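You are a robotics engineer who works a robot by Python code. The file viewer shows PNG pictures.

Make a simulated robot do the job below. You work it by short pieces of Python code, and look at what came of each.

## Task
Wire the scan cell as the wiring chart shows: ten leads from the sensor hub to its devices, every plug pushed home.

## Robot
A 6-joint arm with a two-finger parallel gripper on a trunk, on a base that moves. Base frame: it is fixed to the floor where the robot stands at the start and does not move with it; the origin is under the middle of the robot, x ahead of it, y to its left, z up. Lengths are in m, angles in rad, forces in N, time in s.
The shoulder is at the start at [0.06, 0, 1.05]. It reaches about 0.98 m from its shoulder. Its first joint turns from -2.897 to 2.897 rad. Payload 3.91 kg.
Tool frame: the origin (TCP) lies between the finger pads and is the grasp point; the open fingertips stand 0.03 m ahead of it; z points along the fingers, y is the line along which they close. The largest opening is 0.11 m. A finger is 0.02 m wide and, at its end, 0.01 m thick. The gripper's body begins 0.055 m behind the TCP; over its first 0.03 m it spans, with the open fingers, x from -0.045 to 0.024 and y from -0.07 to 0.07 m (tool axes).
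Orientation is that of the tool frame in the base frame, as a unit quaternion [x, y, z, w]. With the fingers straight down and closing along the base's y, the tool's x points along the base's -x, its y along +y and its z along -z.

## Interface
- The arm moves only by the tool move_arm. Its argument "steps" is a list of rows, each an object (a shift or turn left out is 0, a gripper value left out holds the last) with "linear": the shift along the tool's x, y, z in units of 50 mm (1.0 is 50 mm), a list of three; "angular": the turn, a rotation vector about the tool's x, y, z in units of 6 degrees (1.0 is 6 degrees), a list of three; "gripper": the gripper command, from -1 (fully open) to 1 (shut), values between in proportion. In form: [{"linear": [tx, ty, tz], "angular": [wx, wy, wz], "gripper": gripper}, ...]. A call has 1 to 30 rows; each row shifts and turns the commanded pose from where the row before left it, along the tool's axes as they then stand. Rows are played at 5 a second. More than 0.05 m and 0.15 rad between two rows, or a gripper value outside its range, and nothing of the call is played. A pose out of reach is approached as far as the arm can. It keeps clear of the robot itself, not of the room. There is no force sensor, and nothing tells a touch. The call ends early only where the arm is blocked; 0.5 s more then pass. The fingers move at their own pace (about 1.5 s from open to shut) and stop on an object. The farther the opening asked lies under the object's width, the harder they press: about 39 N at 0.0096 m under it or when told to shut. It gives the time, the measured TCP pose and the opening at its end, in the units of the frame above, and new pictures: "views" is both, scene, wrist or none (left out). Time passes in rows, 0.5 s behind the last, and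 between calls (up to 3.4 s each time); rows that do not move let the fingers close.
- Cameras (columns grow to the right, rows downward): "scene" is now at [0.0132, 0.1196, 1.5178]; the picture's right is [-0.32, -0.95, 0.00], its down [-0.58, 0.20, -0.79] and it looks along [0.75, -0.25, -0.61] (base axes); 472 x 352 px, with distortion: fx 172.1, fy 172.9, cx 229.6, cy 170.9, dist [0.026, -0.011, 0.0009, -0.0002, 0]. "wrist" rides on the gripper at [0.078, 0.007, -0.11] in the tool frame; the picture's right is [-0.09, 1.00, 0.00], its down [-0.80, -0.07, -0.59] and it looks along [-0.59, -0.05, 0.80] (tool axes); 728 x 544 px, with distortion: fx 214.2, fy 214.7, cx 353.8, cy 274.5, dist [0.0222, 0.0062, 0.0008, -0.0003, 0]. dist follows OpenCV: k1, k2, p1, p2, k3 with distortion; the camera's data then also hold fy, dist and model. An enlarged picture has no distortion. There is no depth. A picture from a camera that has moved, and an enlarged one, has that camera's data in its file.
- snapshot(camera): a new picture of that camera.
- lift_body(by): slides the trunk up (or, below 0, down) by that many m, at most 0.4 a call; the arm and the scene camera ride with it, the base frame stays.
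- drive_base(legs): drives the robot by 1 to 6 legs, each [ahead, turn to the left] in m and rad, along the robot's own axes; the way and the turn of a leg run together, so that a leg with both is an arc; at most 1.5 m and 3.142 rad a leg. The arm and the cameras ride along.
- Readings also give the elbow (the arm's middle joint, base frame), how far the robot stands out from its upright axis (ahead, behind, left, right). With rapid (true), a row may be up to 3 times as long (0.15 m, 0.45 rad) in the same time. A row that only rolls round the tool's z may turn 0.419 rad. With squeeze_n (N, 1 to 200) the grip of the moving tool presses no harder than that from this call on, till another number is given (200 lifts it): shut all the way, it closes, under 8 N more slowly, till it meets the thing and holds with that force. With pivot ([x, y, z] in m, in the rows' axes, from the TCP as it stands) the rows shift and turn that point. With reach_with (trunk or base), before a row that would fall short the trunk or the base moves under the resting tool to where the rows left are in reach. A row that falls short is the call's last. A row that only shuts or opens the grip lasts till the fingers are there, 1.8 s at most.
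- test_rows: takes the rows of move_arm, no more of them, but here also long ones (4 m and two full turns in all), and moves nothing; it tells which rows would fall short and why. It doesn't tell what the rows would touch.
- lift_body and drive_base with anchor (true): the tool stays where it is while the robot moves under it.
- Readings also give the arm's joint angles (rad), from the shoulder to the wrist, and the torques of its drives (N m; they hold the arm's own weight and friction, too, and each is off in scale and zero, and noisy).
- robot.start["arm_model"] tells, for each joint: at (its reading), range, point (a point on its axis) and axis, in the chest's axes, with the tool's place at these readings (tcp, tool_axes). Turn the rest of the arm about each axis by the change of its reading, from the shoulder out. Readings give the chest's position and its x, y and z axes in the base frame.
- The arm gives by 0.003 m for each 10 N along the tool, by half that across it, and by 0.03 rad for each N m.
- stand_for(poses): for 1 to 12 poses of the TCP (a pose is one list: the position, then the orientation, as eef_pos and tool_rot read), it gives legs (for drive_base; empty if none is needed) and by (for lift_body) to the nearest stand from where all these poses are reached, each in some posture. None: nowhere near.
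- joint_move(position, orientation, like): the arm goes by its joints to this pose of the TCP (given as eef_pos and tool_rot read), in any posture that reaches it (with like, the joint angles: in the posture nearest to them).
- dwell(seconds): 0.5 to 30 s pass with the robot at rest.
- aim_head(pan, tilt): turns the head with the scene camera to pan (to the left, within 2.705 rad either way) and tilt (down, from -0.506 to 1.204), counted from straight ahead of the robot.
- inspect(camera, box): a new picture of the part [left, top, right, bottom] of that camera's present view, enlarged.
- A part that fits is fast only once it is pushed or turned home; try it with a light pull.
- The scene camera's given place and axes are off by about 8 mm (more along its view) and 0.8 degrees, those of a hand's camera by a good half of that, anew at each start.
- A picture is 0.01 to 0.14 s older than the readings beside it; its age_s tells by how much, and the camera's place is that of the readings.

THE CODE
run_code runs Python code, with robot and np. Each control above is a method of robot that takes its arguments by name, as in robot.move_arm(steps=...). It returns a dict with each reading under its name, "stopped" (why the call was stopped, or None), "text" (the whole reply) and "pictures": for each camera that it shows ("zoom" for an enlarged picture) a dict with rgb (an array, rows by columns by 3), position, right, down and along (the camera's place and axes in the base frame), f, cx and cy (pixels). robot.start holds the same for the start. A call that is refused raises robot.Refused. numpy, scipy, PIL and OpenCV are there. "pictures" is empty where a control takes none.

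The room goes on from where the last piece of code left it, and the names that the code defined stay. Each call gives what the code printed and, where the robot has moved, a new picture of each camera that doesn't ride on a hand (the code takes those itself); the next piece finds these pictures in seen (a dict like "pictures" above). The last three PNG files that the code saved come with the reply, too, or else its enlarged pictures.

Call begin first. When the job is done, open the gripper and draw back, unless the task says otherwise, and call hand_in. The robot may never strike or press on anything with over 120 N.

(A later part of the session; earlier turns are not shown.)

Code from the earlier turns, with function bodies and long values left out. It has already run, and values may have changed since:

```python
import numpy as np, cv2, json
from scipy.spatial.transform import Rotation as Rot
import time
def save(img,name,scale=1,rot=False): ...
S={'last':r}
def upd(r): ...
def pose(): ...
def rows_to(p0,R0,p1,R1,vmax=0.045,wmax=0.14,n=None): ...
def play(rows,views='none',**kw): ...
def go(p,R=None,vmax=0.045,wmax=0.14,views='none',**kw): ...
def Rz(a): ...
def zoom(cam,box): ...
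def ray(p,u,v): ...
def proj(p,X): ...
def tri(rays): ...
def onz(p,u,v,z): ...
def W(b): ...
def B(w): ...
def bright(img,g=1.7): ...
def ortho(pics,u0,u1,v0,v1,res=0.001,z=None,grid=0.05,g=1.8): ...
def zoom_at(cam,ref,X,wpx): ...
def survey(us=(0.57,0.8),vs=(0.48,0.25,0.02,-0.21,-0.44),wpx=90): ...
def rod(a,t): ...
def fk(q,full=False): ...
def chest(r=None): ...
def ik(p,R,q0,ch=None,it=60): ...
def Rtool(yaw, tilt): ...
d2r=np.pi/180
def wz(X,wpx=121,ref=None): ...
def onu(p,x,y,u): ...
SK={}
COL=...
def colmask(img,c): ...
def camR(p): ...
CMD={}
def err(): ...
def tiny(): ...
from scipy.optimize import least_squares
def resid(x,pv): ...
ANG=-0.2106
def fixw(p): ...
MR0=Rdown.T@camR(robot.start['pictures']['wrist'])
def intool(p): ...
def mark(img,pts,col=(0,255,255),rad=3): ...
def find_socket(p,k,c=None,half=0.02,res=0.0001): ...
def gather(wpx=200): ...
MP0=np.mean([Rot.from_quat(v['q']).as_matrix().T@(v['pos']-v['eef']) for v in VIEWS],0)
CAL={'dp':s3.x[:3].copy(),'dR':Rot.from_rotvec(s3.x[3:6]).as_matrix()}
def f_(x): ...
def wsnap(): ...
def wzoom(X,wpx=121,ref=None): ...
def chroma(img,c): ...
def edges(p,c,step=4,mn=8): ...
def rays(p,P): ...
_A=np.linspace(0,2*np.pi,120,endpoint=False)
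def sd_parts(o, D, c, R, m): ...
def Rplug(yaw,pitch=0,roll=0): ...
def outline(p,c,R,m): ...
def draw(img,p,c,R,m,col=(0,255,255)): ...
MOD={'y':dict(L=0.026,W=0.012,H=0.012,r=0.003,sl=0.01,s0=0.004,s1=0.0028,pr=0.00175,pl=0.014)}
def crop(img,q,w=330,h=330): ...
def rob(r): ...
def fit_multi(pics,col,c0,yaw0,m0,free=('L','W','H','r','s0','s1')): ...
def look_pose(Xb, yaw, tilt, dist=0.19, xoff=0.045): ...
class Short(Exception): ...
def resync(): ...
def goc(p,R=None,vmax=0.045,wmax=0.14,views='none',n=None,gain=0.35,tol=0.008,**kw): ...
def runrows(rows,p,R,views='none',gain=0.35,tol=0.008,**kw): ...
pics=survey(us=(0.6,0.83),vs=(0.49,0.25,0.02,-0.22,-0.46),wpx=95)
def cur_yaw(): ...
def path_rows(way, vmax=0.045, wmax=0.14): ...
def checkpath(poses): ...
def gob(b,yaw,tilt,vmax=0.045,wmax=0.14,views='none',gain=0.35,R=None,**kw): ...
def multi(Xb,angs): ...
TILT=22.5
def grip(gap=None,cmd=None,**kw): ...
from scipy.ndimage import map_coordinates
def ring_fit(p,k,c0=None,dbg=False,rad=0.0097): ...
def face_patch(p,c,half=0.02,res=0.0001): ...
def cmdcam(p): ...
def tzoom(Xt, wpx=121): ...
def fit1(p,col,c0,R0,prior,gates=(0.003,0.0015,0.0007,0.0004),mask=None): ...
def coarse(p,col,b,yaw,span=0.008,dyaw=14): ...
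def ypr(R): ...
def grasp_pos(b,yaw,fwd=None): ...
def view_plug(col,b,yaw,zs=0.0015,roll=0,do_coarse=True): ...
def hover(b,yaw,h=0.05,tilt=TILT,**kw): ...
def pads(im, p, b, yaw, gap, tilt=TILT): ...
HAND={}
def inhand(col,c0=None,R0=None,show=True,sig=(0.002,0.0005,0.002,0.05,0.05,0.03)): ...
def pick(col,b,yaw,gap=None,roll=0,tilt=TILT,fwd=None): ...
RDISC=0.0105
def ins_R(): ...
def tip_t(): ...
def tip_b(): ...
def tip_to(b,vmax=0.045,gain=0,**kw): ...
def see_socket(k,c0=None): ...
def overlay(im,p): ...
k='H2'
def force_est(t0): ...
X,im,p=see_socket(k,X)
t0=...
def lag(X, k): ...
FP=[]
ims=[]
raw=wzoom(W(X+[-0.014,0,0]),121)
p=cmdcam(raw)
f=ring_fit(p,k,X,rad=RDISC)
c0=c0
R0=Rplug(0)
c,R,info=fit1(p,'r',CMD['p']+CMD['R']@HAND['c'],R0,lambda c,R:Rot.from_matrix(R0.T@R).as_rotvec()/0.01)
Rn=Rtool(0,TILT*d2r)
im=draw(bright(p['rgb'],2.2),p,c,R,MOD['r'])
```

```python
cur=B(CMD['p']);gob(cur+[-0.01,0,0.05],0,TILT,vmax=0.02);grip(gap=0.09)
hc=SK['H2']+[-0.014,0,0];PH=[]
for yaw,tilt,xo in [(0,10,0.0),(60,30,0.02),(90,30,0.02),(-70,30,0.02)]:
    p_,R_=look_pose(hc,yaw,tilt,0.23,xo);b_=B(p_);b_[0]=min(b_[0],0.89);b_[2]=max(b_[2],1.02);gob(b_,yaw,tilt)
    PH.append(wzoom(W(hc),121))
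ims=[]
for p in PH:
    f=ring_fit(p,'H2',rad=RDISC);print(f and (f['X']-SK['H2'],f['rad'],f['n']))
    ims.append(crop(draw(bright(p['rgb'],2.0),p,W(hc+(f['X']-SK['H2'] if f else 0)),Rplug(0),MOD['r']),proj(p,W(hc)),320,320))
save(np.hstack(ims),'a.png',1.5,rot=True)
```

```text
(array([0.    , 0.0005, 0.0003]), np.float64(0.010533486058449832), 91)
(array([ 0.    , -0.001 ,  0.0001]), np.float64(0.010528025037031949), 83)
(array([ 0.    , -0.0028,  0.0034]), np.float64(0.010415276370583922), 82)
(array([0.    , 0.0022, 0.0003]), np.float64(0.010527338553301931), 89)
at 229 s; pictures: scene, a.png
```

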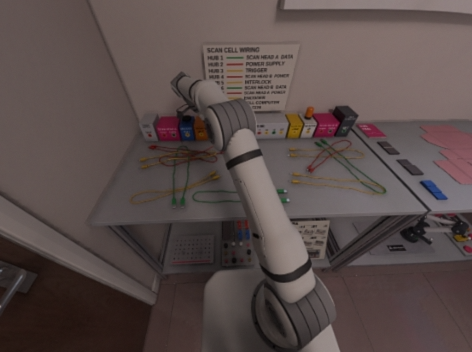

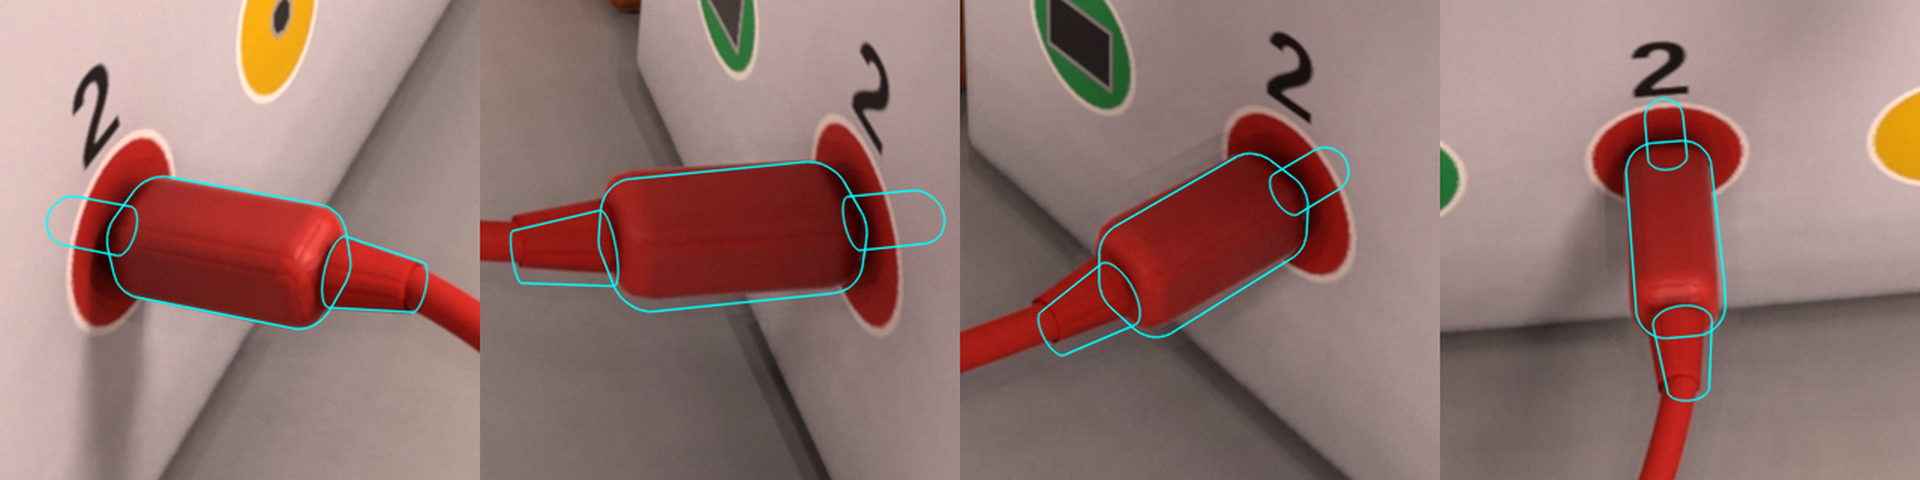

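```python
ZREL=-0.0305   # bench top below the TCP (camera's reckoning) when the fingertips touch it
ZG=0.9108
Rn=Rtool(0,TILT*d2r)
CAMT=MP0+MR0@CAL['dp']
def nb(v): return B(Rn@v)
def showhand(tag,c,R,info):
    m=MOD[HAND['col']];fc=c+R[:,0]*0.014
    print(tag,'front',(nb(fc)*1000).round(1),'ypr',ypr(Rn@R).round(1),'n',info['n'],info['nsel'],'med %.3f'%info['med'])
def inhand(sd=0.0003):
    col=HAND['col'];c0,R0=HAND['c'],HAND['R'];m=MOD[col]
    p=tzoom(c0+R0[:,0]*0.008,121);rd=(c0-CAMT)/np.linalg.norm(c0-CAMT)
    def mask(P):
        o,D=rays(p,P);t=((c0-o)@R0[:,2])/(D@R0[:,2]);Xp=(o+D*t[:,None]-c0)@R0
        return (np.abs(Xp[:,1])<(m['W']/2-0.0012))|(Xp[:,0]<-0.0165)
    def prior(c,R):
        a=Rot.from_matrix(R0.T@R).as_rotvec()
        return np.r_[(c-c0)@rd/sd,(c-c0)/0.004,c[1]/0.001,a[0]/0.01,a[1]/0.05,a[2]/0.03]
    c,R,info=fit1(p,col,c0,R0,prior,mask=mask)
    showhand('in hand',c,R,info);HAND.update(c=c,R=R)
    im=draw(bright(p['rgb'],2.0),p,c,R,m)
    return crop(im,proj(p,c),400,543)
def view_plug(col,b,yaw,zs=0.001,roll=0,do_coarse=True,span=0.008):
    b=np.array([b[0],b[1],b[2] if len(b)>2 else 0.887])
    p=cmdcam(wzoom(W(b),121))
    if do_coarse: _,b,yaw=coarse(p,col,b,yaw,span)
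    R0=Rplug(yaw*d2r,0,roll*d2r)
    def prior(c,R):
        a=Rot.from_matrix(R0.T@R).as_rotvec();return [(c[2]-b[2])/zs,a[0]/0.15,a[1]/0.08]
    c,R,info=fit1(p,col,W(b),R0,prior)
    a=ypr(R);a[0]+=360*np.round((yaw-a[0])/360)
    print('plug',col,B(c),'ypr',a.round(1),'n',info['n'],info['nsel'],'med %.3f'%info['med'])
    im=draw(bright(p['rgb'],1.7),p,c,R,MOD[col]);S['info']=info
    return B(c),a,im,p
def pick(col,b,yaw,gap=None,fwd=None,side=0,lift=0.03):
    gap=gap or MOD[col]['W']+0.010;HAND['col']=col
    grip(gap=gap)
    gob(grasp_pos(b,yaw,fwd)+[0,0,0.026],yaw,TILT,vmax=0.03)
    b,a,im,p=view_plug(col,b,yaw,span=0.004);yaw=a[0]
    if S['info']['n']<110: save(im,'a.png',rot=True);raise Short('poor plug fit')
    g=grasp_pos(b,yaw,fwd)+side*np.array([-np.sin(yaw*d2r),np.cos(yaw*d2r),0])
    r=gob(g+[0,0,0.014],yaw,TILT,gain=0);t0=np.array(r['joint torques'])
    r=gob(g,yaw,TILT,vmax=0.005,gain=0);F=force_est(t0);print('down: err',err()[0].round(1),'F',F)
    if F[2]>-2:
        g[2]-=0.001;r=gob(g,yaw,TILT,gain=0);F=force_est(t0);print('down: err',err()[0].round(1),'F',F)
    Rw=Rplug(yaw*d2r,a[1]*d2r,0);c0=CMD['R'].T@(W(b)-CMD['p']);R0=CMD['R'].T@Rw
    p=tzoom(c0+R0[:,0]*0.008,121);up=Rn.T@[0,0,1.]
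    def prior(c,R):
        low=c@up-0.006-0.012*abs(R[:,0]@up)
        return [(low-ZREL)/0.00015,(R[:,1]@up)/0.1,(R[:,0]@up)/0.08]
    cf,Rf,inf=fit1(p,col,c0,R0,lambda c,R:prior(c,R)[1:]);showhand('open free',cf,Rf,inf)
    c,R,info=fit1(p,col,cf,Rf,prior);showhand('open',c,R,info)
    im=crop(draw(bright(p['rgb'],2.0),p,c,R,MOD[col]),proj(p,c),500,543)
    r=grip(cmd=1.0)
    c[1]=0;HAND.update(c=c,R=Rn.T@Rplug(0,ypr(Rn@R)[1]*d2r))
    r=gob(g+[0,0,lift],yaw,TILT,vmax=0.01,gain=0);print('gap',r['finger_gap'])
    if abs(r['finger_gap']-(MOD[col]['W']-0.0013))>0.0012: print('ODD GAP')
    im2=inhand()
    save(np.hstack([im2,im]),'a.png',rot=True)
def arc_fit(p,k,c0):
    # ring centre with the radius held fixed, from whatever arc shows
    res=0.0001;n=180;im=face_patch(p,c0,0.018,res);g=cv2.GaussianBlur(im.astype(np.float32),(0,0),1.2)
    w=g.min(2);gy,gx=np.gradient(w);r0=RDISC/res
    f=g+1;cm=colmask(g,COL[k]) if COL[k]!='r' else (f[...,0]>1.7*f[...,1])&(f[...,0]>1.7*f[...,2])
    a=np.radians(np.arange(-150,-29,2.));ca,sa=np.cos(a),np.sin(a);best=None
    xs,ys=np.meshgrid(np.arange(n-35,n+36,2.),np.arange(n-75,n+41,1.5));xs=xs.ravel();ys=ys.ravel()
    def samp(A,x,y,r_): return map_coordinates(A,[y[:,None]+sa*r_,x[:,None]+ca*r_],order=1)
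    G=np.clip(samp(gx,xs,ys,r0)*ca+samp(gy,xs,ys,r0)*sa,0,None)*samp(cm.astype(np.float32),xs,ys,r0-7)
    i=np.sqrt(G).sum(1).argmax();x0,y0=xs[i],ys[i]
    rs=r0+np.arange(-4,4.1,0.25);Xs=x0+np.outer(ca,rs);Ys=y0+np.outer(sa,rs)
    G=map_coordinates(gx,[Ys,Xs],order=1)*ca[:,None]+map_coordinates(gy,[Ys,Xs],order=1)*sa[:,None]
    j=G.argmax(1);gm=G.max(1);re=rs[j];ins=map_coordinates(cm.astype(float),[y0+sa*(re-7),x0+ca*(re-7)],order=0)>0
    good=ins&(j>0)&(j<len(rs)-1)&(gm>0.4*np.percentile(gm,85))
    if good.sum()<10: return None,0
    px,py=x0+ca[good]*re[good],y0+sa[good]*re[good]
    s=least_squares(lambda x:np.hypot(px-x[0],py-x[1])-r0,[x0,y0],loss='cauchy',f_scale=0.5)
    return np.array([c0[0],c0[1]-(s.x[0]-n)*res,c0[2]-(s.x[1]-n)*res]),int((np.abs(s.fun)<1).sum())
def peek(k,X):
    p=cmdcam(wzoom(W(X),121));Xa,n=arc_fit(p,k,X)
    im=overlay(bright(p['rgb'],2.0),p);gap=None
    if Xa is not None:
        mark(im,proj(p,W(Xa+RDISC*np.c_[0*_A,np.cos(_A),np.sin(_A)][::3])),(255,255,255),1)
        o=B(p['position']);d=Xa-o;c=B(CMD['p']+CMD['R']@HAND['c']);ax=B(CMD['R']@HAND['R'][:,0])
        t,s_=np.linalg.solve(np.array([[d[0],-ax[0]],[d[2],-ax[2]]]),[c[0]-o[0],c[2]-o[2]]);gap=s_-0.014
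    return Xa,n,gap,crop(im,proj(p,W(X))-[0,50],270,460)
def standoff(k,via=True):
    tip_to(SK[k]+[-0.028,0,0.03],gain=0.35)
    tip_to(SK[k]+[-0.022,0,-0.003],gain=0.35,vmax=0.02)
    im=inhand()
    tip_to(SK[k]+[-0.022,0,-0.003])
    X,im1,p=see_socket(k)
    if X is None: save(im1,'a.png',rot=True);raise Short('no ring')
    S['X']=X;return im,crop(overlay(im1,p),proj(p,W(X))-[0,100],400,543)
def push(k,extra=0.007,fmax=30):
    X=S['X'].copy();pl=MOD[HAND['col']]['pl'];ims=[]
    for gp in (0.009,0.004,0.003):
        r=tip_to(X+[-gp,0,0],vmax=0.006)
        Xa,n,gap,im=peek(k,X)
        if Xa is not None and n>=14:
            print(' gap',gp,'shift',((Xa-X)*1000).round(2),n);dd=np.abs(Xa-X).max();X=Xa
            if gp<0.005 and dd<0.0004: break
    ims.append(im);t0=np.array(r['joint torques']);S['X']=X;S['t0']=t0;ok=True
    for d in (0.003,0.007,pl+0.002,pl+extra-0.002,pl+extra):
        r=tip_to(X+[d,0,0],vmax=0.002,tol=0.02);F=force_est(t0)
        Xa,n,gap,im=peek(k,X);ims.append(im)
        print(' d %.0f'%(d*1000),'err',err()[0].round(1),'F',F,'body gap',None if gap is None else round(gap*1000,1),'n',n)
        if F[0]>fmax or (d<pl and F[0]>17): ok=False;break
    S['d']=d;S['gap']=gap;S['F']=F
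    save(np.hstack(ims[::-1]),'b.png',rot=True)
    return ok
def release(k,pull=True):
    X=S['X'];d0=S['d']-S['F'][0]/3000
    if pull:
        tip_to(X+[d0-0.0012,0,0],vmax=0.003,tol=0.02);Xa,n,gap,im=peek(k,X);print(' pull F',force_est(S['t0']),'body gap',None if gap is None else round(gap*1000,1))
    tip_to(X+[d0+0.0003,0,0],vmax=0.003,tol=0.02)
    grip(gap=MOD[HAND['col']]['W']+0.010)
    p=cmdcam(wzoom(W(X+[-0.014,0,0]),121));f=ring_fit(p,k,X,rad=RDISC)
    im=bright(p['rgb'],2.0)
    if f:
        o=B(p['position']);Xs=o+(f['X']-o)*RDISC/f['rad'];im=draw(im,p,W(Xs+[-0.014,0,0]),Rplug(0),MOD[HAND['col']])
        print(' seated front in hand',(nb(CMD['R'].T@(W(Xs)-CMD['p']))*1000).round(1),'n',f['n'],'believed',(nb(HAND['c']+0.014*HAND['R'][:,0])*1000).round(1))
    R_,t=ins_R();gob(B(CMD['p'])+[-0.004,0,0.03],0,t,vmax=0.01,gain=0,tol=0.012);gob(B(CMD['p'])+[-0.03,0,0.04],0,TILT)
    return crop(im,proj(p,W(X+[-0.014,0,0])),400,460)
def park():
    b=B(CMD['p'])
    if b[2]<1.03: gob([min(b[0],0.86),b[1],1.05],cur_yaw()/d2r,10)
    gob([0.62,min(b[1],0.1),1.12],0,5);gob([0.42,-0.5,1.2],-30,0)
def look(u0=0.46,u1=1.02,v0=-0.62,v1=0.66,res=0.0007,name='c.png'):
    global pics
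    pics=survey(us=(0.6,0.84),vs=(0.49,0.25,0.02,-0.22,-0.46),wpx=95)
    save(ortho(pics,u0,u1,v0,v1,res,z=0.886),name)
park();look()
```

```text
at 235 s; pictures: scene, c.png
```

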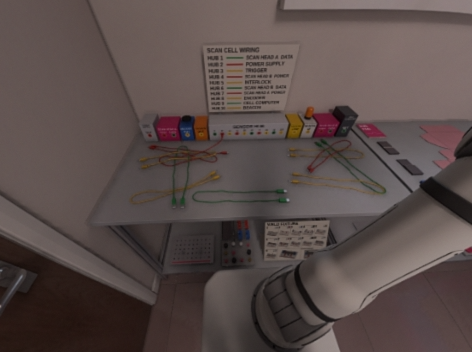

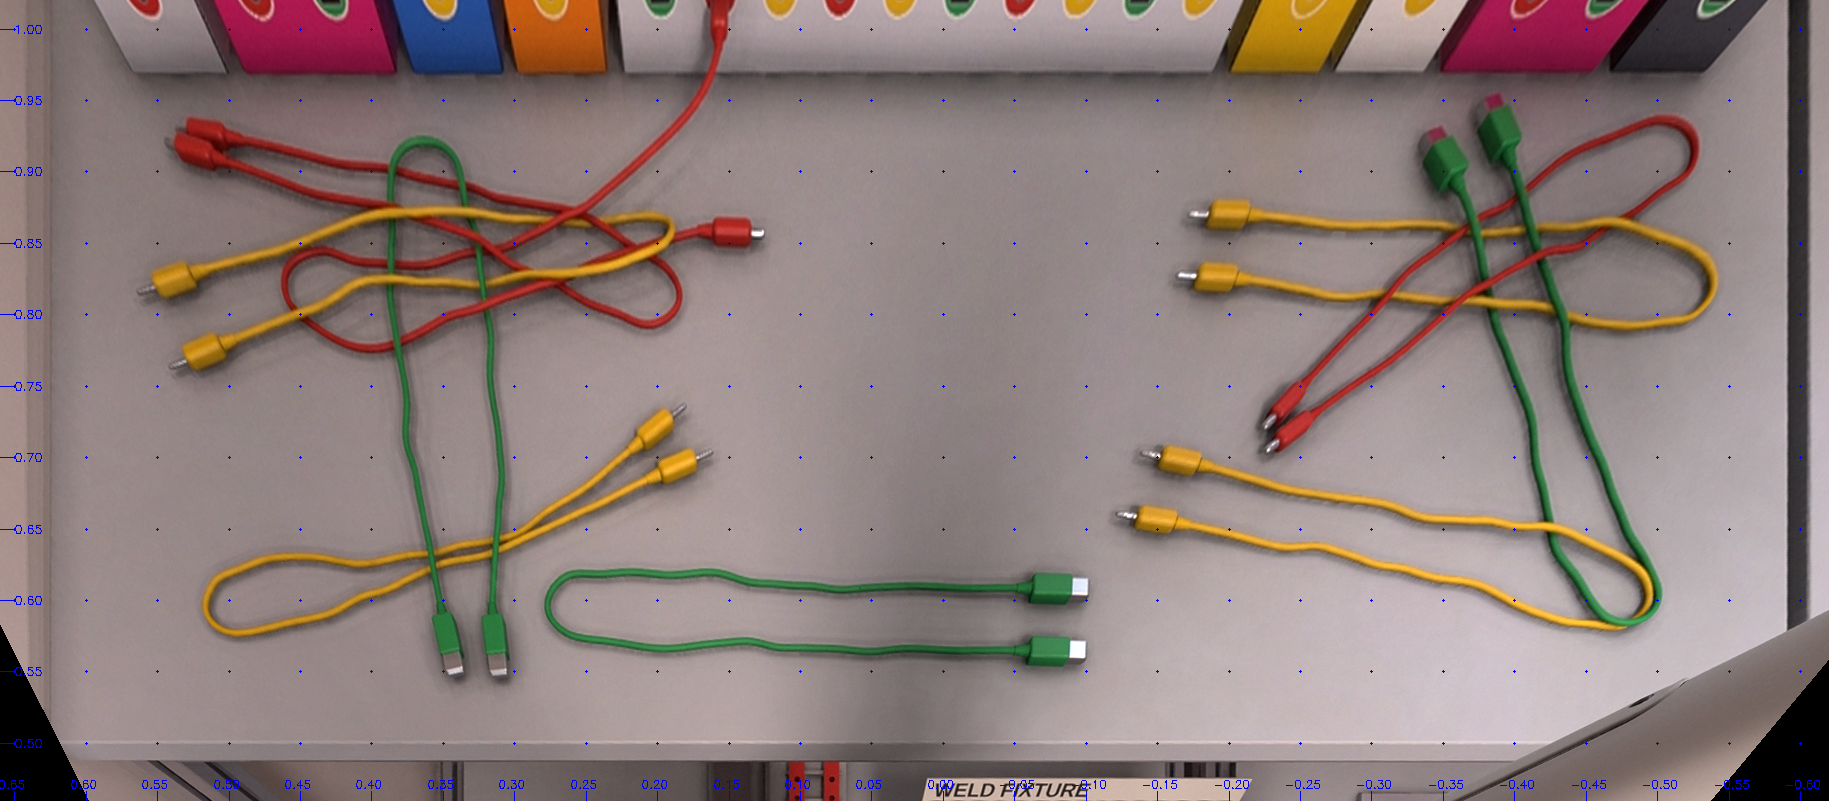

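```python
def goto_plug(col,b,yaw,gap=None):
    cur=B(CMD['p'])
    if cur[2]>1.1: gob([0.68,-0.1,1.1],0,10)
    elif cur[2]<1.0: gob([min(cur[0],0.88),cur[1],1.01],cur_yaw()/d2r,TILT)
    g=grasp_pos(b,yaw)
    gob([min(g[0],0.88),g[1],1.02],yaw,TILT)
    grip(gap=gap or MOD[col]['W']+0.010)
    hover(b,yaw,0.07)
    b,a,im,p=view_plug(col,b,yaw)
    save(pads(im,p,b,a[0],gap or MOD[col]['W']+0.010),'a.png',rot=True)
    return b,a[0]
b,yaw=goto_plug('y',[0.824,0.54],106)
print(S['last']['joint angles'])
```

```text
Traceback (most recent call last):
  File "code39", line 13, in <module>
    b,yaw=goto_plug('y',[0.824,0.54],106)
          ~~~~~~~~~^^^^^^^^^^^^^^^^^^^^^^
  File "code39", line 7, in goto_plug
    gob([min(g[0],0.88),g[1],1.02],yaw,TILT)
    ~~~^^^^^^^^^^^^^^^^^^^^^^^^^^^^^^^^^^^^^
  File "code26", line 29, in gob
    if bad: raise Short('precheck: '+bad)
            ^^^^^^^^^^^^^^^^^^^^^^^^^^^^^
Short: precheck: pose 14 of 15 out of reach [0.8269 0.5299 1.02  ] q=[-0.63  1.27  0.    0.03  0.36  1.68 -1.14]
at 239 s; pictures: scene
```

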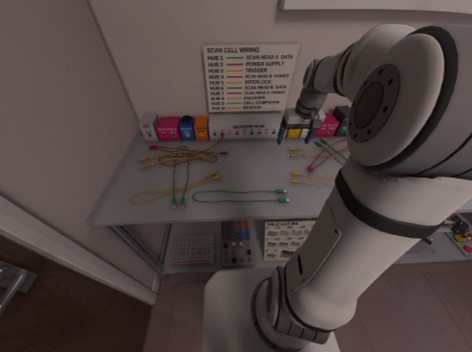

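```python
gob([0.55,-0.2,1.2],0,0)
ims=[]
for pan,tilt in [(2.6,0.8),(1.5,0.9),(-2.6,0.8),(-1.6,0.9)]:
    r=upd(robot.aim_head(pan=pan,tilt=tilt));ims.append(r['pictures']['scene']['rgb'])
    if pan==1.5: PLW=r['pictures']['scene']
save(bright(np.vstack([np.hstack(ims[:2]),np.hstack(ims[2:])]),1.5),'a.png',1.3)
r=upd(robot.aim_head(pan=-0.05,tilt=0.8))
print(B(r['chest position']),r['robot x, y, heading'])
```

```text
[0.179  0.0022 0.9904] [0.1776, -0.0345, -0.207]
at 252 s; pictures: scene, a.png
```

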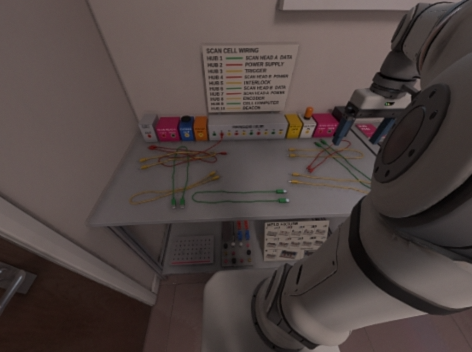

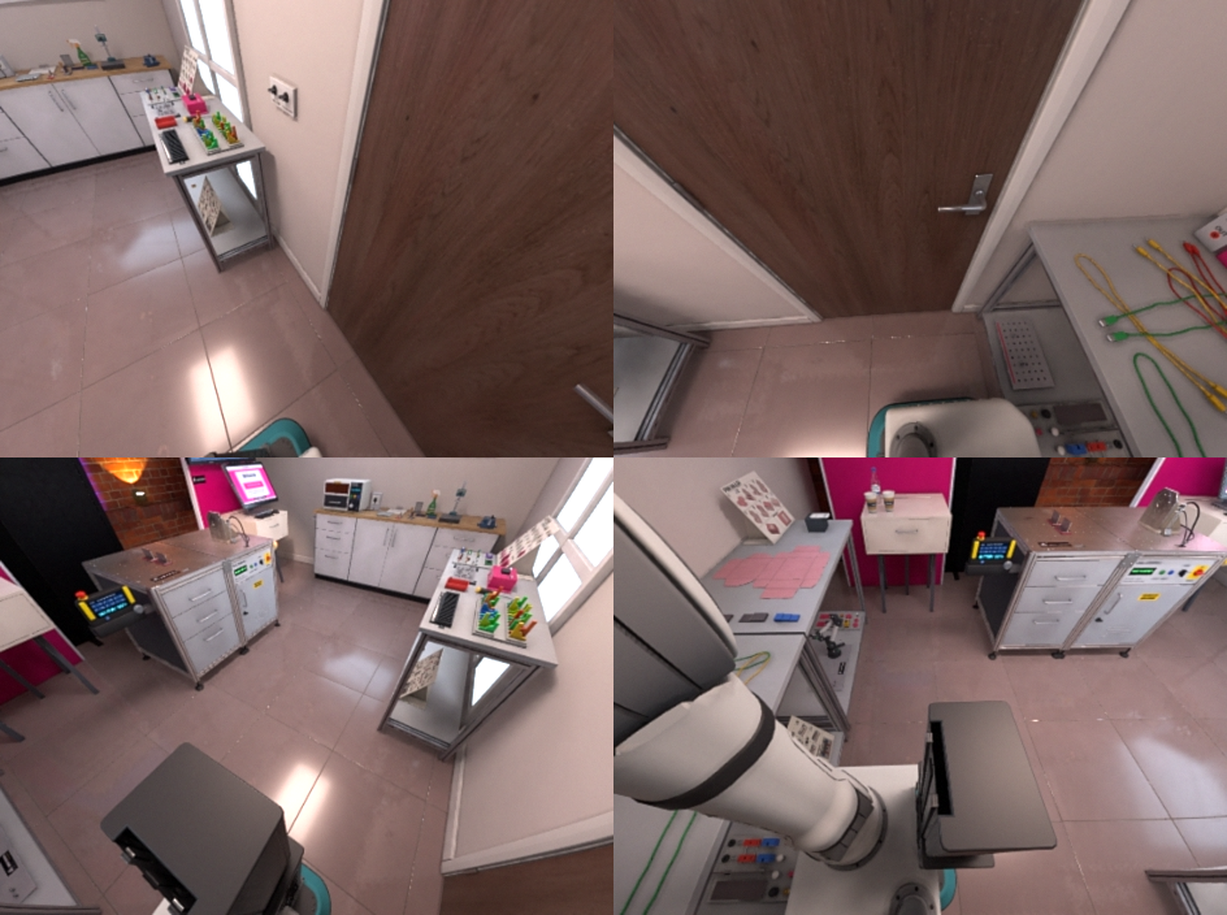

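```python
print('door foot',B(onz(PLW,(885-613)/1.3,314/1.3,0)),B(onz(PLW,(830-613)/1.3,317/1.3,0)))
def base():
    r=S['last'];x,y,h=r['robot x, y, heading'];cp,cR=chest();return B(cp)[:2],np.arctan2(cR[1,0],cR[0,0])-ANG
def drive(legs):
    r=upd(robot.drive_base(legs=legs));resync();print('base',base(),r['stopped']);
    if r['stopped']: raise Short(r['stopped'])
def shift_base(vt,ut=0.21):
    (u,v),h=base();a=np.sign(vt-v)*1.0;L=abs(vt-v)/np.sin(1.0);ub=0.08-L*np.cos(1.0)
    drive([[ub-u,0]]);(u,v),h=base()
    drive([[0,a-h]]);(u,v),h=base()
    drive([[(vt-v)/np.sin(h),0]]);(u,v),h=base()
    drive([[0,-h]]);(u,v),h=base()
    if abs(h)>0.015: drive([[0,-h]]);(u,v),h=base()
    drive([[ut-u,0]])
shift_base(0.2)
r=upd(robot.aim_head(pan=-0.25,tilt=0.8))
print(r['text'])
```

```text
door foot [-0.031   0.6619  0.    ] [-0.3657  0.6669  0.    ]
base (array([-0.048 ,  0.0004]), np.float64(0.00892895039438596)) None
base (array([-0.0429, -0.0011]), np.float64(0.9894928103925884)) None
base (array([0.0829, 0.1978]), np.float64(0.9858160799881623)) None
base (array([0.0828, 0.204 ]), np.float64(-0.011724185788231506)) None
base (array([0.2108, 0.1996]), np.float64(-0.016865959362527744)) None
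time: 266.4
eef_pos: [0.557, -0.1315, 1.1991]
tool_rot: [0.118, 0.993, 0.003, 0.0]
finger_gap: 0.0898
joint angles: [0.595, -0.099, 0.0, 1.744, 0.005, 1.503, -0.586]
joint torques: [0.41, -8.07, -0.6, -9.93, 0.01, 0.06, -0.02]
elbow: [0.3047, 0.139, 1.3922]
trunk travel left (down, up): [-0.416, 0.194]
robot x, y, heading: [0.2461, 0.1528, -0.228]
stands out: [0.42, 0.26, 0.263, 0.266]
chest position: [0.2481, 0.1511, 0.9902]
chest axes: [[0.9743, -0.2254, 0.0], [0.2254, 0.9743, 0.0], [0.0, 0.0, 1.0]]
head pan, tilt: [-0.25, 0.799]
at 266 s; pictures: scene
```

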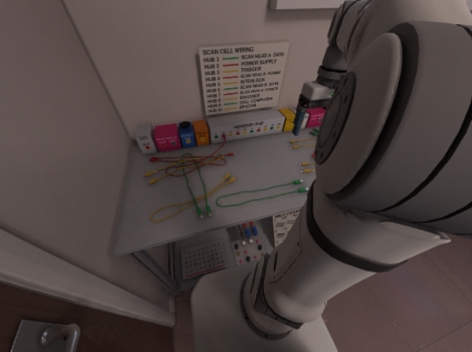

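```python
def park():
    b=B(CMD['p']);(u,v),h=base()
    if b[2]<1.03: gob([min(b[0],0.86),b[1],1.05],cur_yaw()/d2r,15)
    gob([0.68,np.clip(b[1],v-0.3,v+0.1),1.1],0,5);gob([u+0.22,v-0.5,1.2],-30,0)
def goto_plug(col,b,yaw,gap=None):
    cur=B(CMD['p']);(u,v),h=base()
    if cur[2]>1.12: gob([0.7,v-0.1,1.08],0,10)
    elif cur[2]<0.995: gob([min(cur[0],0.88),cur[1],1.0],cur_yaw()/d2r,TILT)
    g=grasp_pos(b,yaw)
    gob([min(g[0],0.88),g[1],1.0],yaw,TILT)
    grip(gap=gap or MOD[col]['W']+0.010)
    hover(b,yaw,0.06)
    b,a,im,p=view_plug(col,b,yaw)
    save(pads(im,p,b,a[0],gap or MOD[col]['W']+0.010),'a.png',rot=True)
    return b,a[0]
b,yaw=goto_plug('y',[0.824,0.54],106)
print(S['last']['joint angles'])
```

```text
plug y [0.822  0.5431 0.887 ] ypr [108.7   0.5  10.7] n 264 264 med 0.030
[-0.431, 0.677, 0.0, 1.321, 0.436, 1.127, -1.621]
at 273 s; pictures: scene, a.png
```

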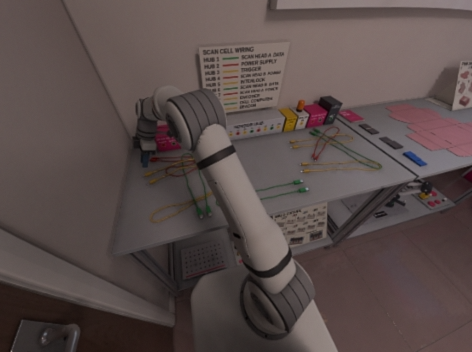

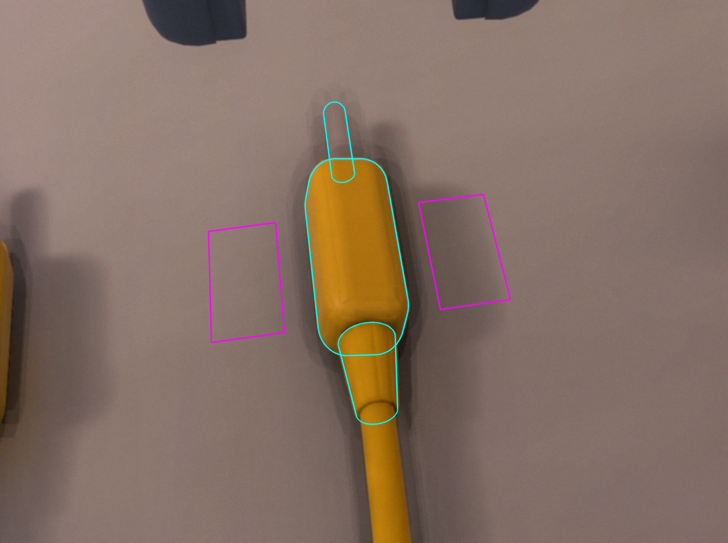

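```python
pick('y',b,yaw)
def carry(k,z=0.985,u=0.86):
    cur=B(CMD['p']);y=cur_yaw()/d2r
    gob([min(cur[0],0.90),cur[1],z],y,TILT,vmax=0.02)
    gob([u,SK[k][1],z],0,TILT,vmax=0.025,wmax=0.12)
    i1,i2=standoff(k);save(np.hstack([i2,i1]),'b.png',rot=True)
k='TR';carry(k)
```

```text
plug y [0.8222 0.5434 0.888 ] ypr [108.9   1.3  12. ] n 277 278 med 0.037
down: err [-0.9  1.1  1.6] F [ 0.  1. -1.]
down: err [0.8 1.  2.1] F [-0.  1. -1.]
open free front [ 21.9  -0.6 -23.2] ypr [-0.4 -1.6 10.6] n 262 297 med 0.049
open front [ 23.6  -0.6 -24.1] ypr [-0.3  0.7 12.7] n 268 286 med 0.057
gap 0.0109
in hand front [ 23.5   1.7 -24.1] ypr [ 2.5  1.4 -0.1] n 81 97 med 0.069
in hand front [ 23.9  -0.5 -23.6] ypr [-1.3  2.1  0.1] n 74 106 med 0.097
TR u ring/read/eef (mm) [-1.8 -0.9 -1.2] n 69 X-SK [-1.29 -1.34  0.78]
at 287 s; pictures: scene, a.png, b.png
```

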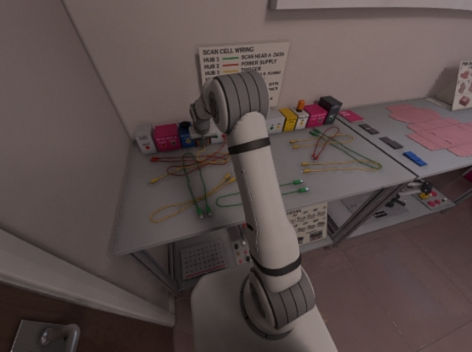

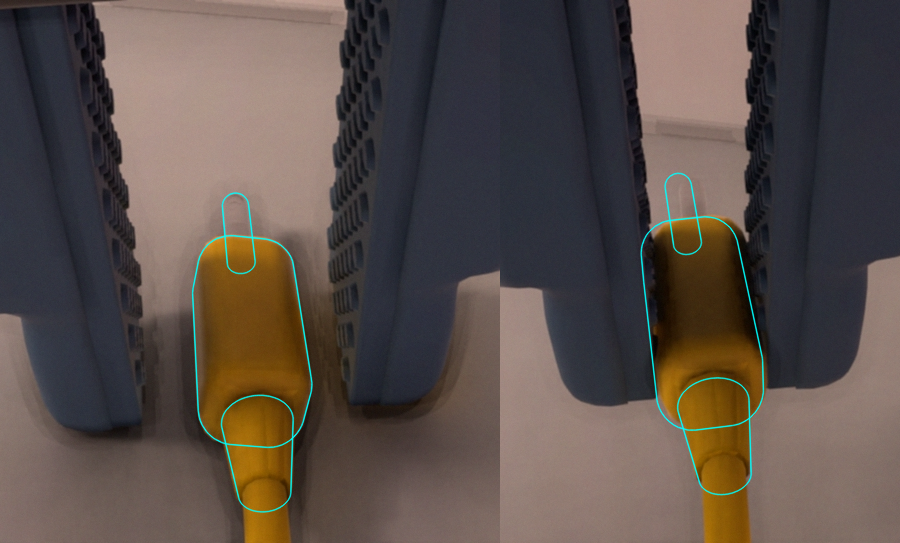

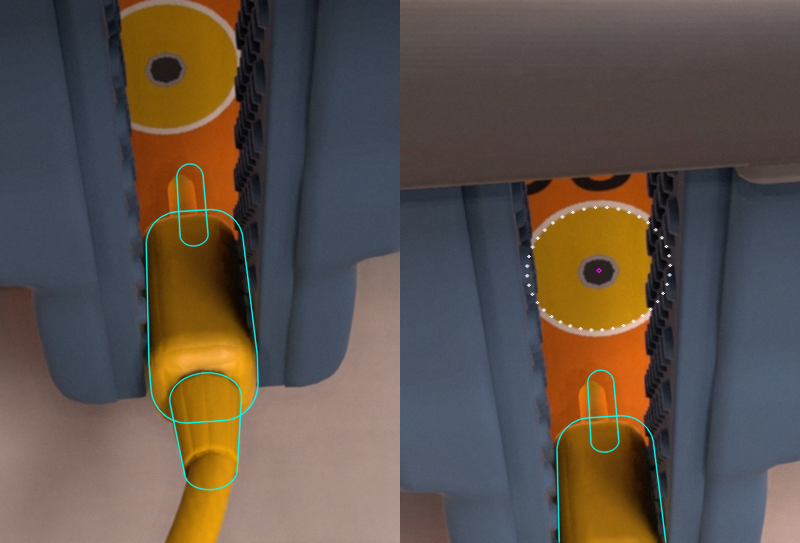

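```python
YH=0.00035
def contour_pts(p,c,R,m):
    hs=outline(p,c,R,m);out=[]
    for i,h in enumerate(hs):
        h2=np.r_[h,h[:1]].astype(float);s=np.r_[0,np.cumsum(np.linalg.norm(np.diff(h2,axis=0),axis=1))];t=np.arange(0,s[-1],2.0)
        at=lambda t:np.c_[np.interp(t%s[-1],s,h2[:,0]),np.interp(t%s[-1],s,h2[:,1])]
        P=at(t);T=at(t+1.5)-at(t-1.5);T/=np.linalg.norm(T,axis=1)[:,None];N=np.c_[T[:,1],-T[:,0]]
        keep=np.ones(len(P),bool)
        for j,g in enumerate(hs):
            if j!=i and not (i==0 and j==2): keep&=np.array([cv2.pointPolygonTest(g,(float(a),float(b_)),True)<-2 for a,b_ in P])
        o,D=rays(p,P);tt=((c-o)@R[:,2])/(D@R[:,2]);Xp=(o+D*tt[:,None]-c)@R
        if i==0: keep&=(np.abs(N[:,0])<0.8)
        if i==1: keep&=(np.abs(N[:,0])>0.8)|(np.abs(Xp[:,1])>0.0022)
        out.append((P[keep],N[keep],np.full(keep.sum(),i)))
    return [np.concatenate(x) for x in zip(*out)]
def inhand(prange=6,show=True):
    col=HAND['col'];c0,R0=HAND['c'].copy(),HAND['R'];m=MOD[col];c0[1]=YH
    p=tzoom(c0+R0[:,0]*0.008,121)
    g=cv2.GaussianBlur(np.sqrt(p['rgb'].astype(np.float32)+4),(0,0),1.1);gx=cv2.Sobel(g,cv2.CV_32F,1,0)/8;gy=cv2.Sobel(g,cv2.CV_32F,0,1)/8
    A=(gx*gx).sum(2);Bq=(gx*gy).sum(2);C=(gy*gy).sum(2)
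    rd=(c0-CAMT)/np.linalg.norm(c0-CAMT);ey=np.array([0,1.,0]);ep=np.cross(rd,ey);ep/=np.linalg.norm(ep)
    p0=ypr(Rn@R0)[1];res=[]
    def run(pitches,aa,yy):
        best=None
        for pt in pitches:
            R=Rn.T@Rplug(0,pt*d2r);P,N,part=contour_pts(p,c0,R,m)
            AA,YY=np.meshgrid(aa,yy);AA=AA.ravel();YY=YY.ravel()
            dq=proj(p,c0+np.outer(AA,ep)+np.outer(YY,ey))-proj(p,c0);Q=P[None]+dq[:,None]
            sm=lambda I:map_coordinates(I,[Q[...,1],Q[...,0]],order=1)
            G=np.sqrt(np.clip(sm(A)*N[:,0]**2+2*sm(Bq)*N[:,0]*N[:,1]+sm(C)*N[:,1]**2,0,None))
            sc=np.sqrt(G).mean(1)*(1-0.015*((pt-p0)/4)**2-0.015*(AA/0.0015)**2-0.02*(YY/0.0006)**2);i=sc.argmax()
            if best is None or sc[i]>best[0]: best=(sc[i],pt,AA[i],YY[i])
        return best
    b1=run(p0+np.arange(-prange,prange+0.1,1.0),np.arange(-0.003,0.00301,0.00012),np.arange(-0.0008,0.00081,0.00016))
    b2=run(b1[1]+np.arange(-0.75,0.8,0.25),b1[2]+np.arange(-0.0003,0.00031,0.00005),b1[3]+np.arange(-0.0002,0.00021,0.00005))
    c=c0+b2[2]*ep+b2[3]*ey;R=Rn.T@Rplug(0,b2[1]*d2r);HAND.update(c=c,R=R)
    print('in hand front',(nb(c+R[:,0]*0.014)*1000).round(1),'pitch %.1f'%b2[1],'score %.2f'%b2[0],'moved %.1f'%(b2[2]*1000))
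    return crop(draw(bright(p['rgb'],2.0),p,c,R,m),proj(p,c),400,543)
HAND['R']=Rn.T@Rplug(0,0.7*d2r);HAND['c']=Rn.T@W([0.0096,YH,-0.0239])
t=time.time();im=inhand();print(time.time()-t)
save(im,'a.png',1.5,rot=True)
```

```text
in hand front [ 23.3   0.4 -24.4] pitch -0.6 score 0.82 moved -0.5
2.6031434535980225
at 287 s; pictures: a.png
```

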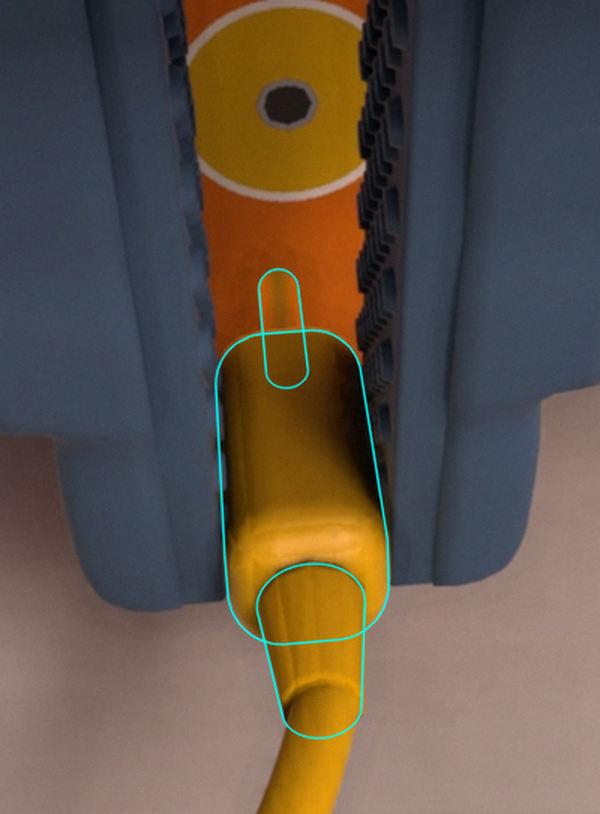

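```python
tip_to(SK[k]+[-0.022,0,-0.003]);S['X'],im1,p=see_socket(k)
ok=push(k);print(ok)
```

```text
TR u ring/read/eef (mm) [-1.6  0.6 -0. ] n 63 X-SK [-0.63 -1.84  0.06]
 gap 0.009 shift [ 0.    0.12 -0.03] 48
 gap 0.004 shift [ 0.   -0.31  0.01] 43
 d 3 err [0.1 1.4 1.6] F [ 2. -0.  1.] body gap 11.5 n 39
 d 7 err [-1.7  2.2 -0.9] F [ 2. -0.  3.] body gap 10.8 n 37
 d 16 err [-4.7  1.9 -0.9] F [11. -0.  5.] body gap 3.9 n 35
 d 19 err [-4.2  2.1 -1. ] F [ 9. -1.  6.] body gap 0.8 n 28
 d 21 err [-6.   2.7 -0. ] F [13. -1.  4.] body gap -0.4 n 24
True
at 294 s; pictures: scene, b.png
```

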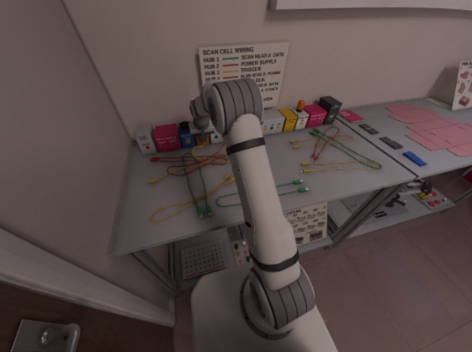

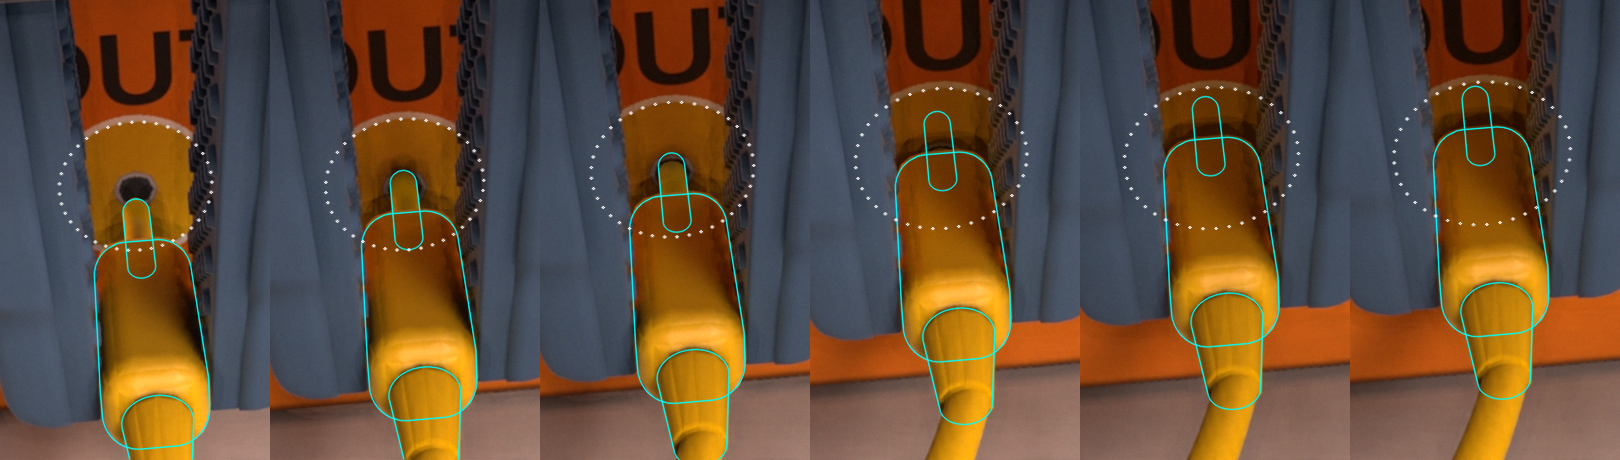

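```python
def seat(k,ftarget=19):
    X=S['X']
    for i in range(5):
        g0=S['gap'];S['d']+=0.002
        tip_to(X+[S['d'],0,0],vmax=0.002,tol=0.02);S['F']=force_est(S['t0']);Xa,n,S['gap'],im=peek(k,X)
        print(' d %.0f'%(S['d']*1000),'err',err()[0].round(1),'F',S['F'],'body gap',None if S['gap'] is None else round(S['gap']*1000,1))
        if S['F'][0]>=ftarget: break
seat(k)
save(release(k),'a.png',rot=True)
```

```text
d 23 err [-7.8  2.6  0.1] F [18. -2.  5.] body gap -0.8
 d 25 err [-9.7  2.7  0.2] F [23. -4.  5.] body gap -1.1
 pull F [-1. -2.  6.] body gap 0.2
 seated front in hand [ 20.5   1.8 -23.6] n 75 believed [ 23.3   0.4 -24.4]
at 300 s; pictures: scene, a.png
```

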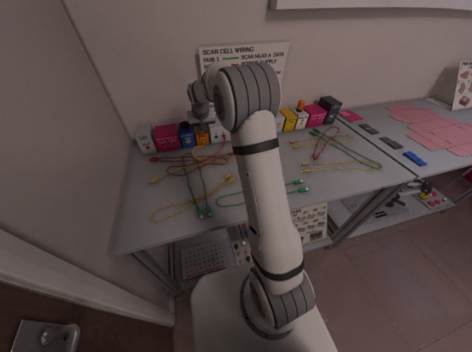

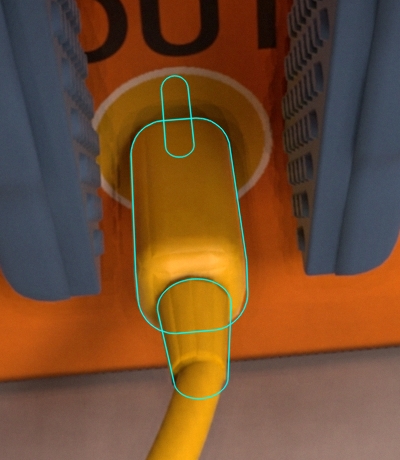

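```python
ZREL=-0.0287
def view_plug(col,b,yaw,zs=0.001,roll=0,do_coarse=True,span=0.008,z0=0.8888):
    b=np.array([b[0],b[1],z0])
    p=cmdcam(wzoom(W(b),121))
    if do_coarse: _,b,yaw=coarse(p,col,b,yaw,span)
    R0=Rplug(yaw*d2r,0,roll*d2r)
    def prior(c,R):
        a=Rot.from_matrix(R0.T@R).as_rotvec();return [(c[2]-b[2])/zs,a[0]/0.15,a[1]/0.08]
    c,R,info=fit1(p,col,W(b),R0,prior)
    a=ypr(R);a[0]+=360*np.round((yaw-a[0])/360)
    print('plug',col,B(c),'ypr',a.round(1),'n',info['n'],info['nsel'],'med %.3f'%info['med'])
    im=draw(bright(p['rgb'],1.7),p,c,R,MOD[col]);S['info']=info
    return B(c),a,im,p
FWD=0.0115
def look(u0=0.48,u1=1.03,v0=-0.25,v1=0.66,res=0.00065,name='c.png'):
    global pics
    n=int(np.ceil((v1-v0)/0.23));vs=v0+(np.arange(n)+0.5)*(v1-v0)/n
    pics=survey(us=(0.6,0.75,0.92),vs=vs,wpx=100)
    save(ortho(pics,u0,u1,v0,v1,res,z=0.886),name)
park();look()
```

```text
at 306 s; pictures: scene, c.png
```

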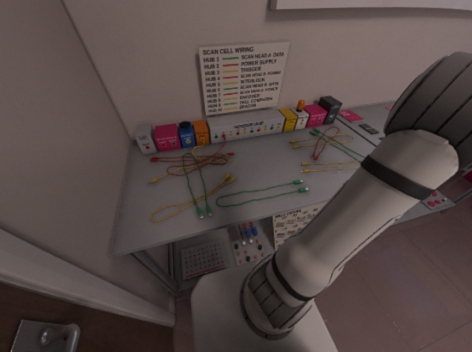

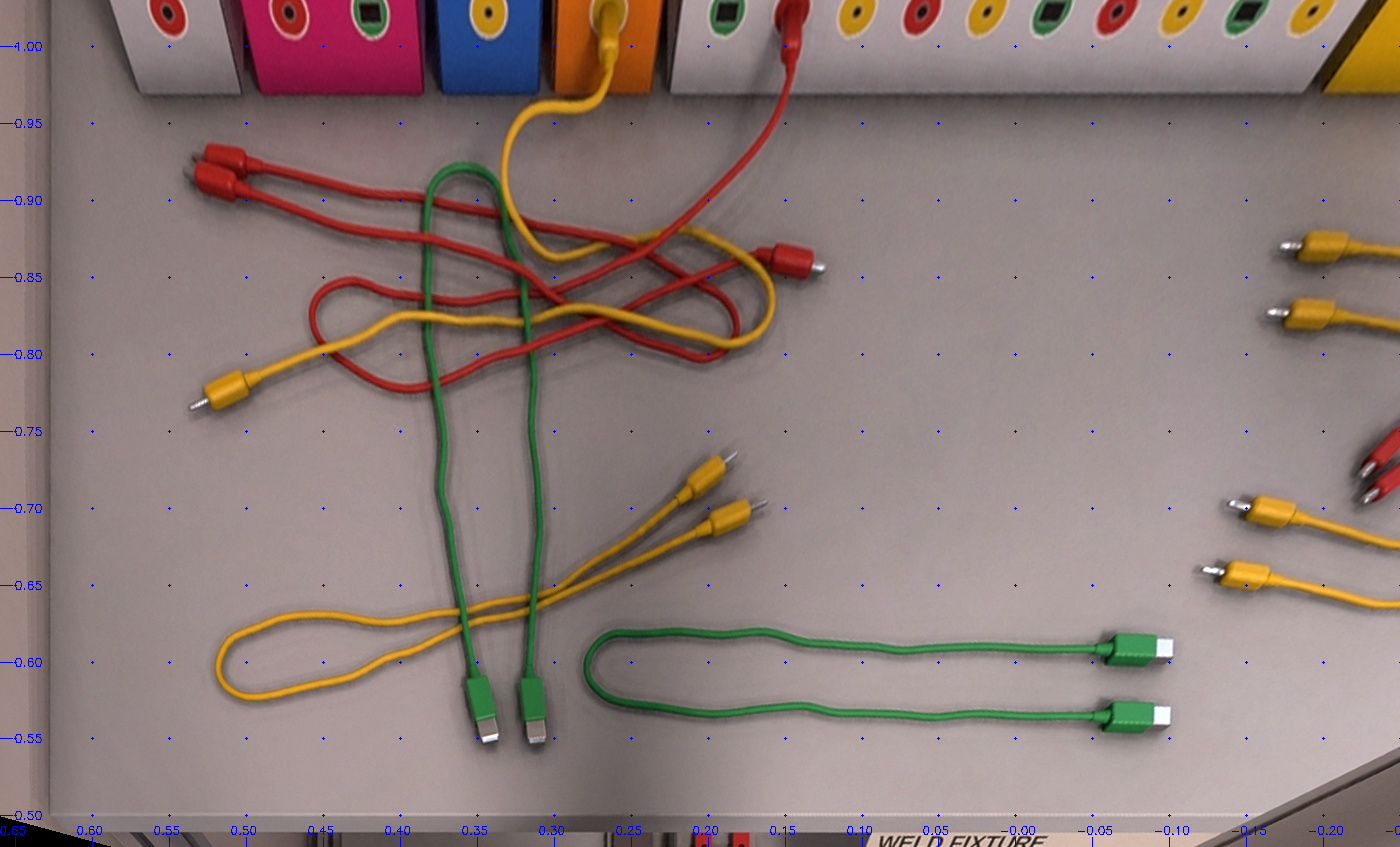

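```python
def wortho(uc,vc,half=0.06,z=0.8855,res=0.0002,wpx=220,grid=0.01):
    p=cmdcam(wzoom(W([uc,vc,z]),wpx))
    us=np.arange(uc+half,uc-half,-res);vs=np.arange(vc+half*1.3,vc-half*1.3,-res);U,V=np.meshgrid(us,vs,indexing='ij')
    q=proj(p,W(np.stack([U,V,np.full_like(U,z)],-1).reshape(-1,3))).reshape(U.shape+(2,)).astype(np.float32)
    out=bright(cv2.remap(p['rgb'],q[...,0],q[...,1],cv2.INTER_CUBIC),1.8).copy()
    for u in np.arange(np.ceil(us[-1]/grid)*grid,us[0],grid):
        y=int(round((us[0]-u)/res));cv2.putText(out,'%.2f'%u,(2,y+4),0,0.4,(0,0,255),1)
        for v in np.arange(np.ceil(vs[-1]/grid)*grid,vs[0],grid):
            x=int(round((vs[0]-v)/res));cv2.circle(out,(x,y),1,(0,0,255),-1)
    for v in np.arange(np.ceil(vs[-1]/grid)*grid,vs[0],grid):
        cv2.putText(out,'%.2f'%v,(int(round((vs[0]-v)/res))-15,out.shape[0]-5),0,0.38,(0,0,255),1)
    return out
gob([0.7,0.2,1.08],0,10);gob([0.86,0.47,1.0],70,10);grip(gap=0.1)
gob([0.87,0.48,0.99],70,10)
save(wortho(0.905,0.48),'a.png')
```

```text
at 314 s; pictures: scene, a.png
```

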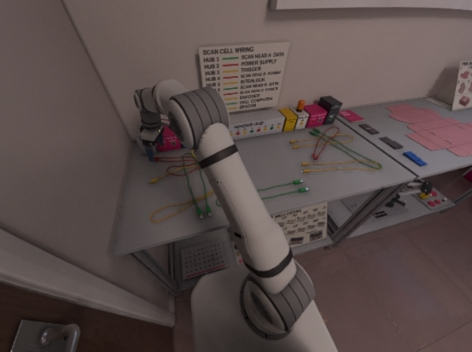

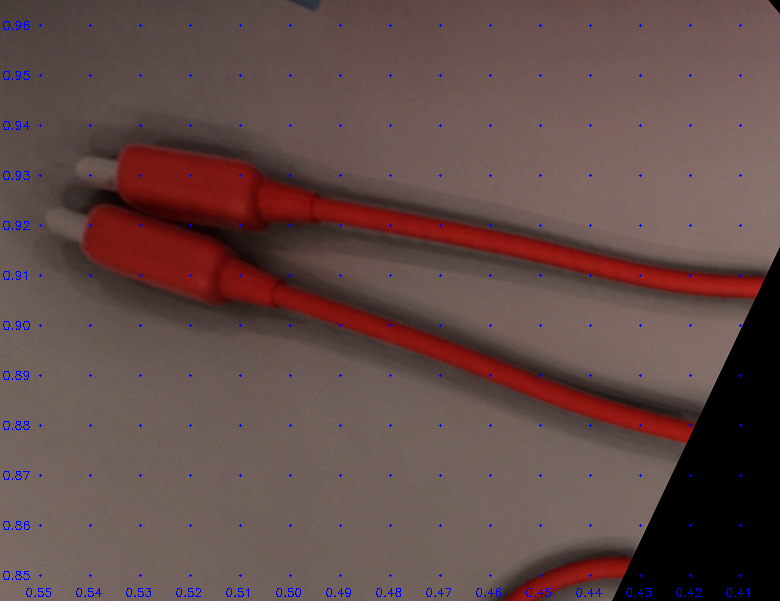

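```python
def cord_grab(pt,yaw,tilt=10,gap=0.013,z=0.9122):
    f=0.03*np.sin(tilt*d2r);g=np.array([pt[0]-f*np.cos(yaw*d2r),pt[1]-f*np.sin(yaw*d2r),z])
    grip(gap=gap);gob(g+[0,0,0.05],yaw,tilt);gob(g+[0,0,0.012],yaw,tilt,vmax=0.02,gain=0);r=gob(g,yaw,tilt,vmax=0.005,gain=0);print('err',err()[0])
    r=grip(gap=0.0005);print('gap',r['finger_gap']);return g
g=cord_grab([0.895,0.471],72)
gob(g+[0,0,0.008],72,10,vmax=0.005,gain=0)
gob([0.862,0.475,0.921],100,10,vmax=0.008,wmax=0.06,gain=0)
gob([0.862,0.475,0.914],100,10,vmax=0.005,gain=0)
grip(gap=0.016);gob([0.862,0.475,0.98],100,10,vmax=0.02)
save(wortho(0.89,0.5),'a.png')
gob([0.88,0.51,0.99],0,TILT);grip(gap=0.0)
gob([0.943,0.515,0.95],0,TILT,vmax=0.02);gob([0.943,0.515,0.9135],0,TILT,vmax=0.008,gain=0);print(err())
gob([0.897,0.515,0.9135],0,TILT,vmax=0.005,gain=0);gob([0.902,0.515,0.93],0,TILT,vmax=0.01,gain=0);gob([0.88,0.5,1.0],0,TILT)
gob([0.86,0.48,0.99],80,10);grip(gap=0.1)
save(wortho(0.88,0.5),'b.png')
```

```text
err [ 1.5224  0.6442 -0.4   ]
gap 0.0032
(array([ 0.7075, -0.5547, -0.3   ]), array([-2.1613, -0.3477, -4.3875]))
at 340 s; pictures: scene, a.png, b.png
```

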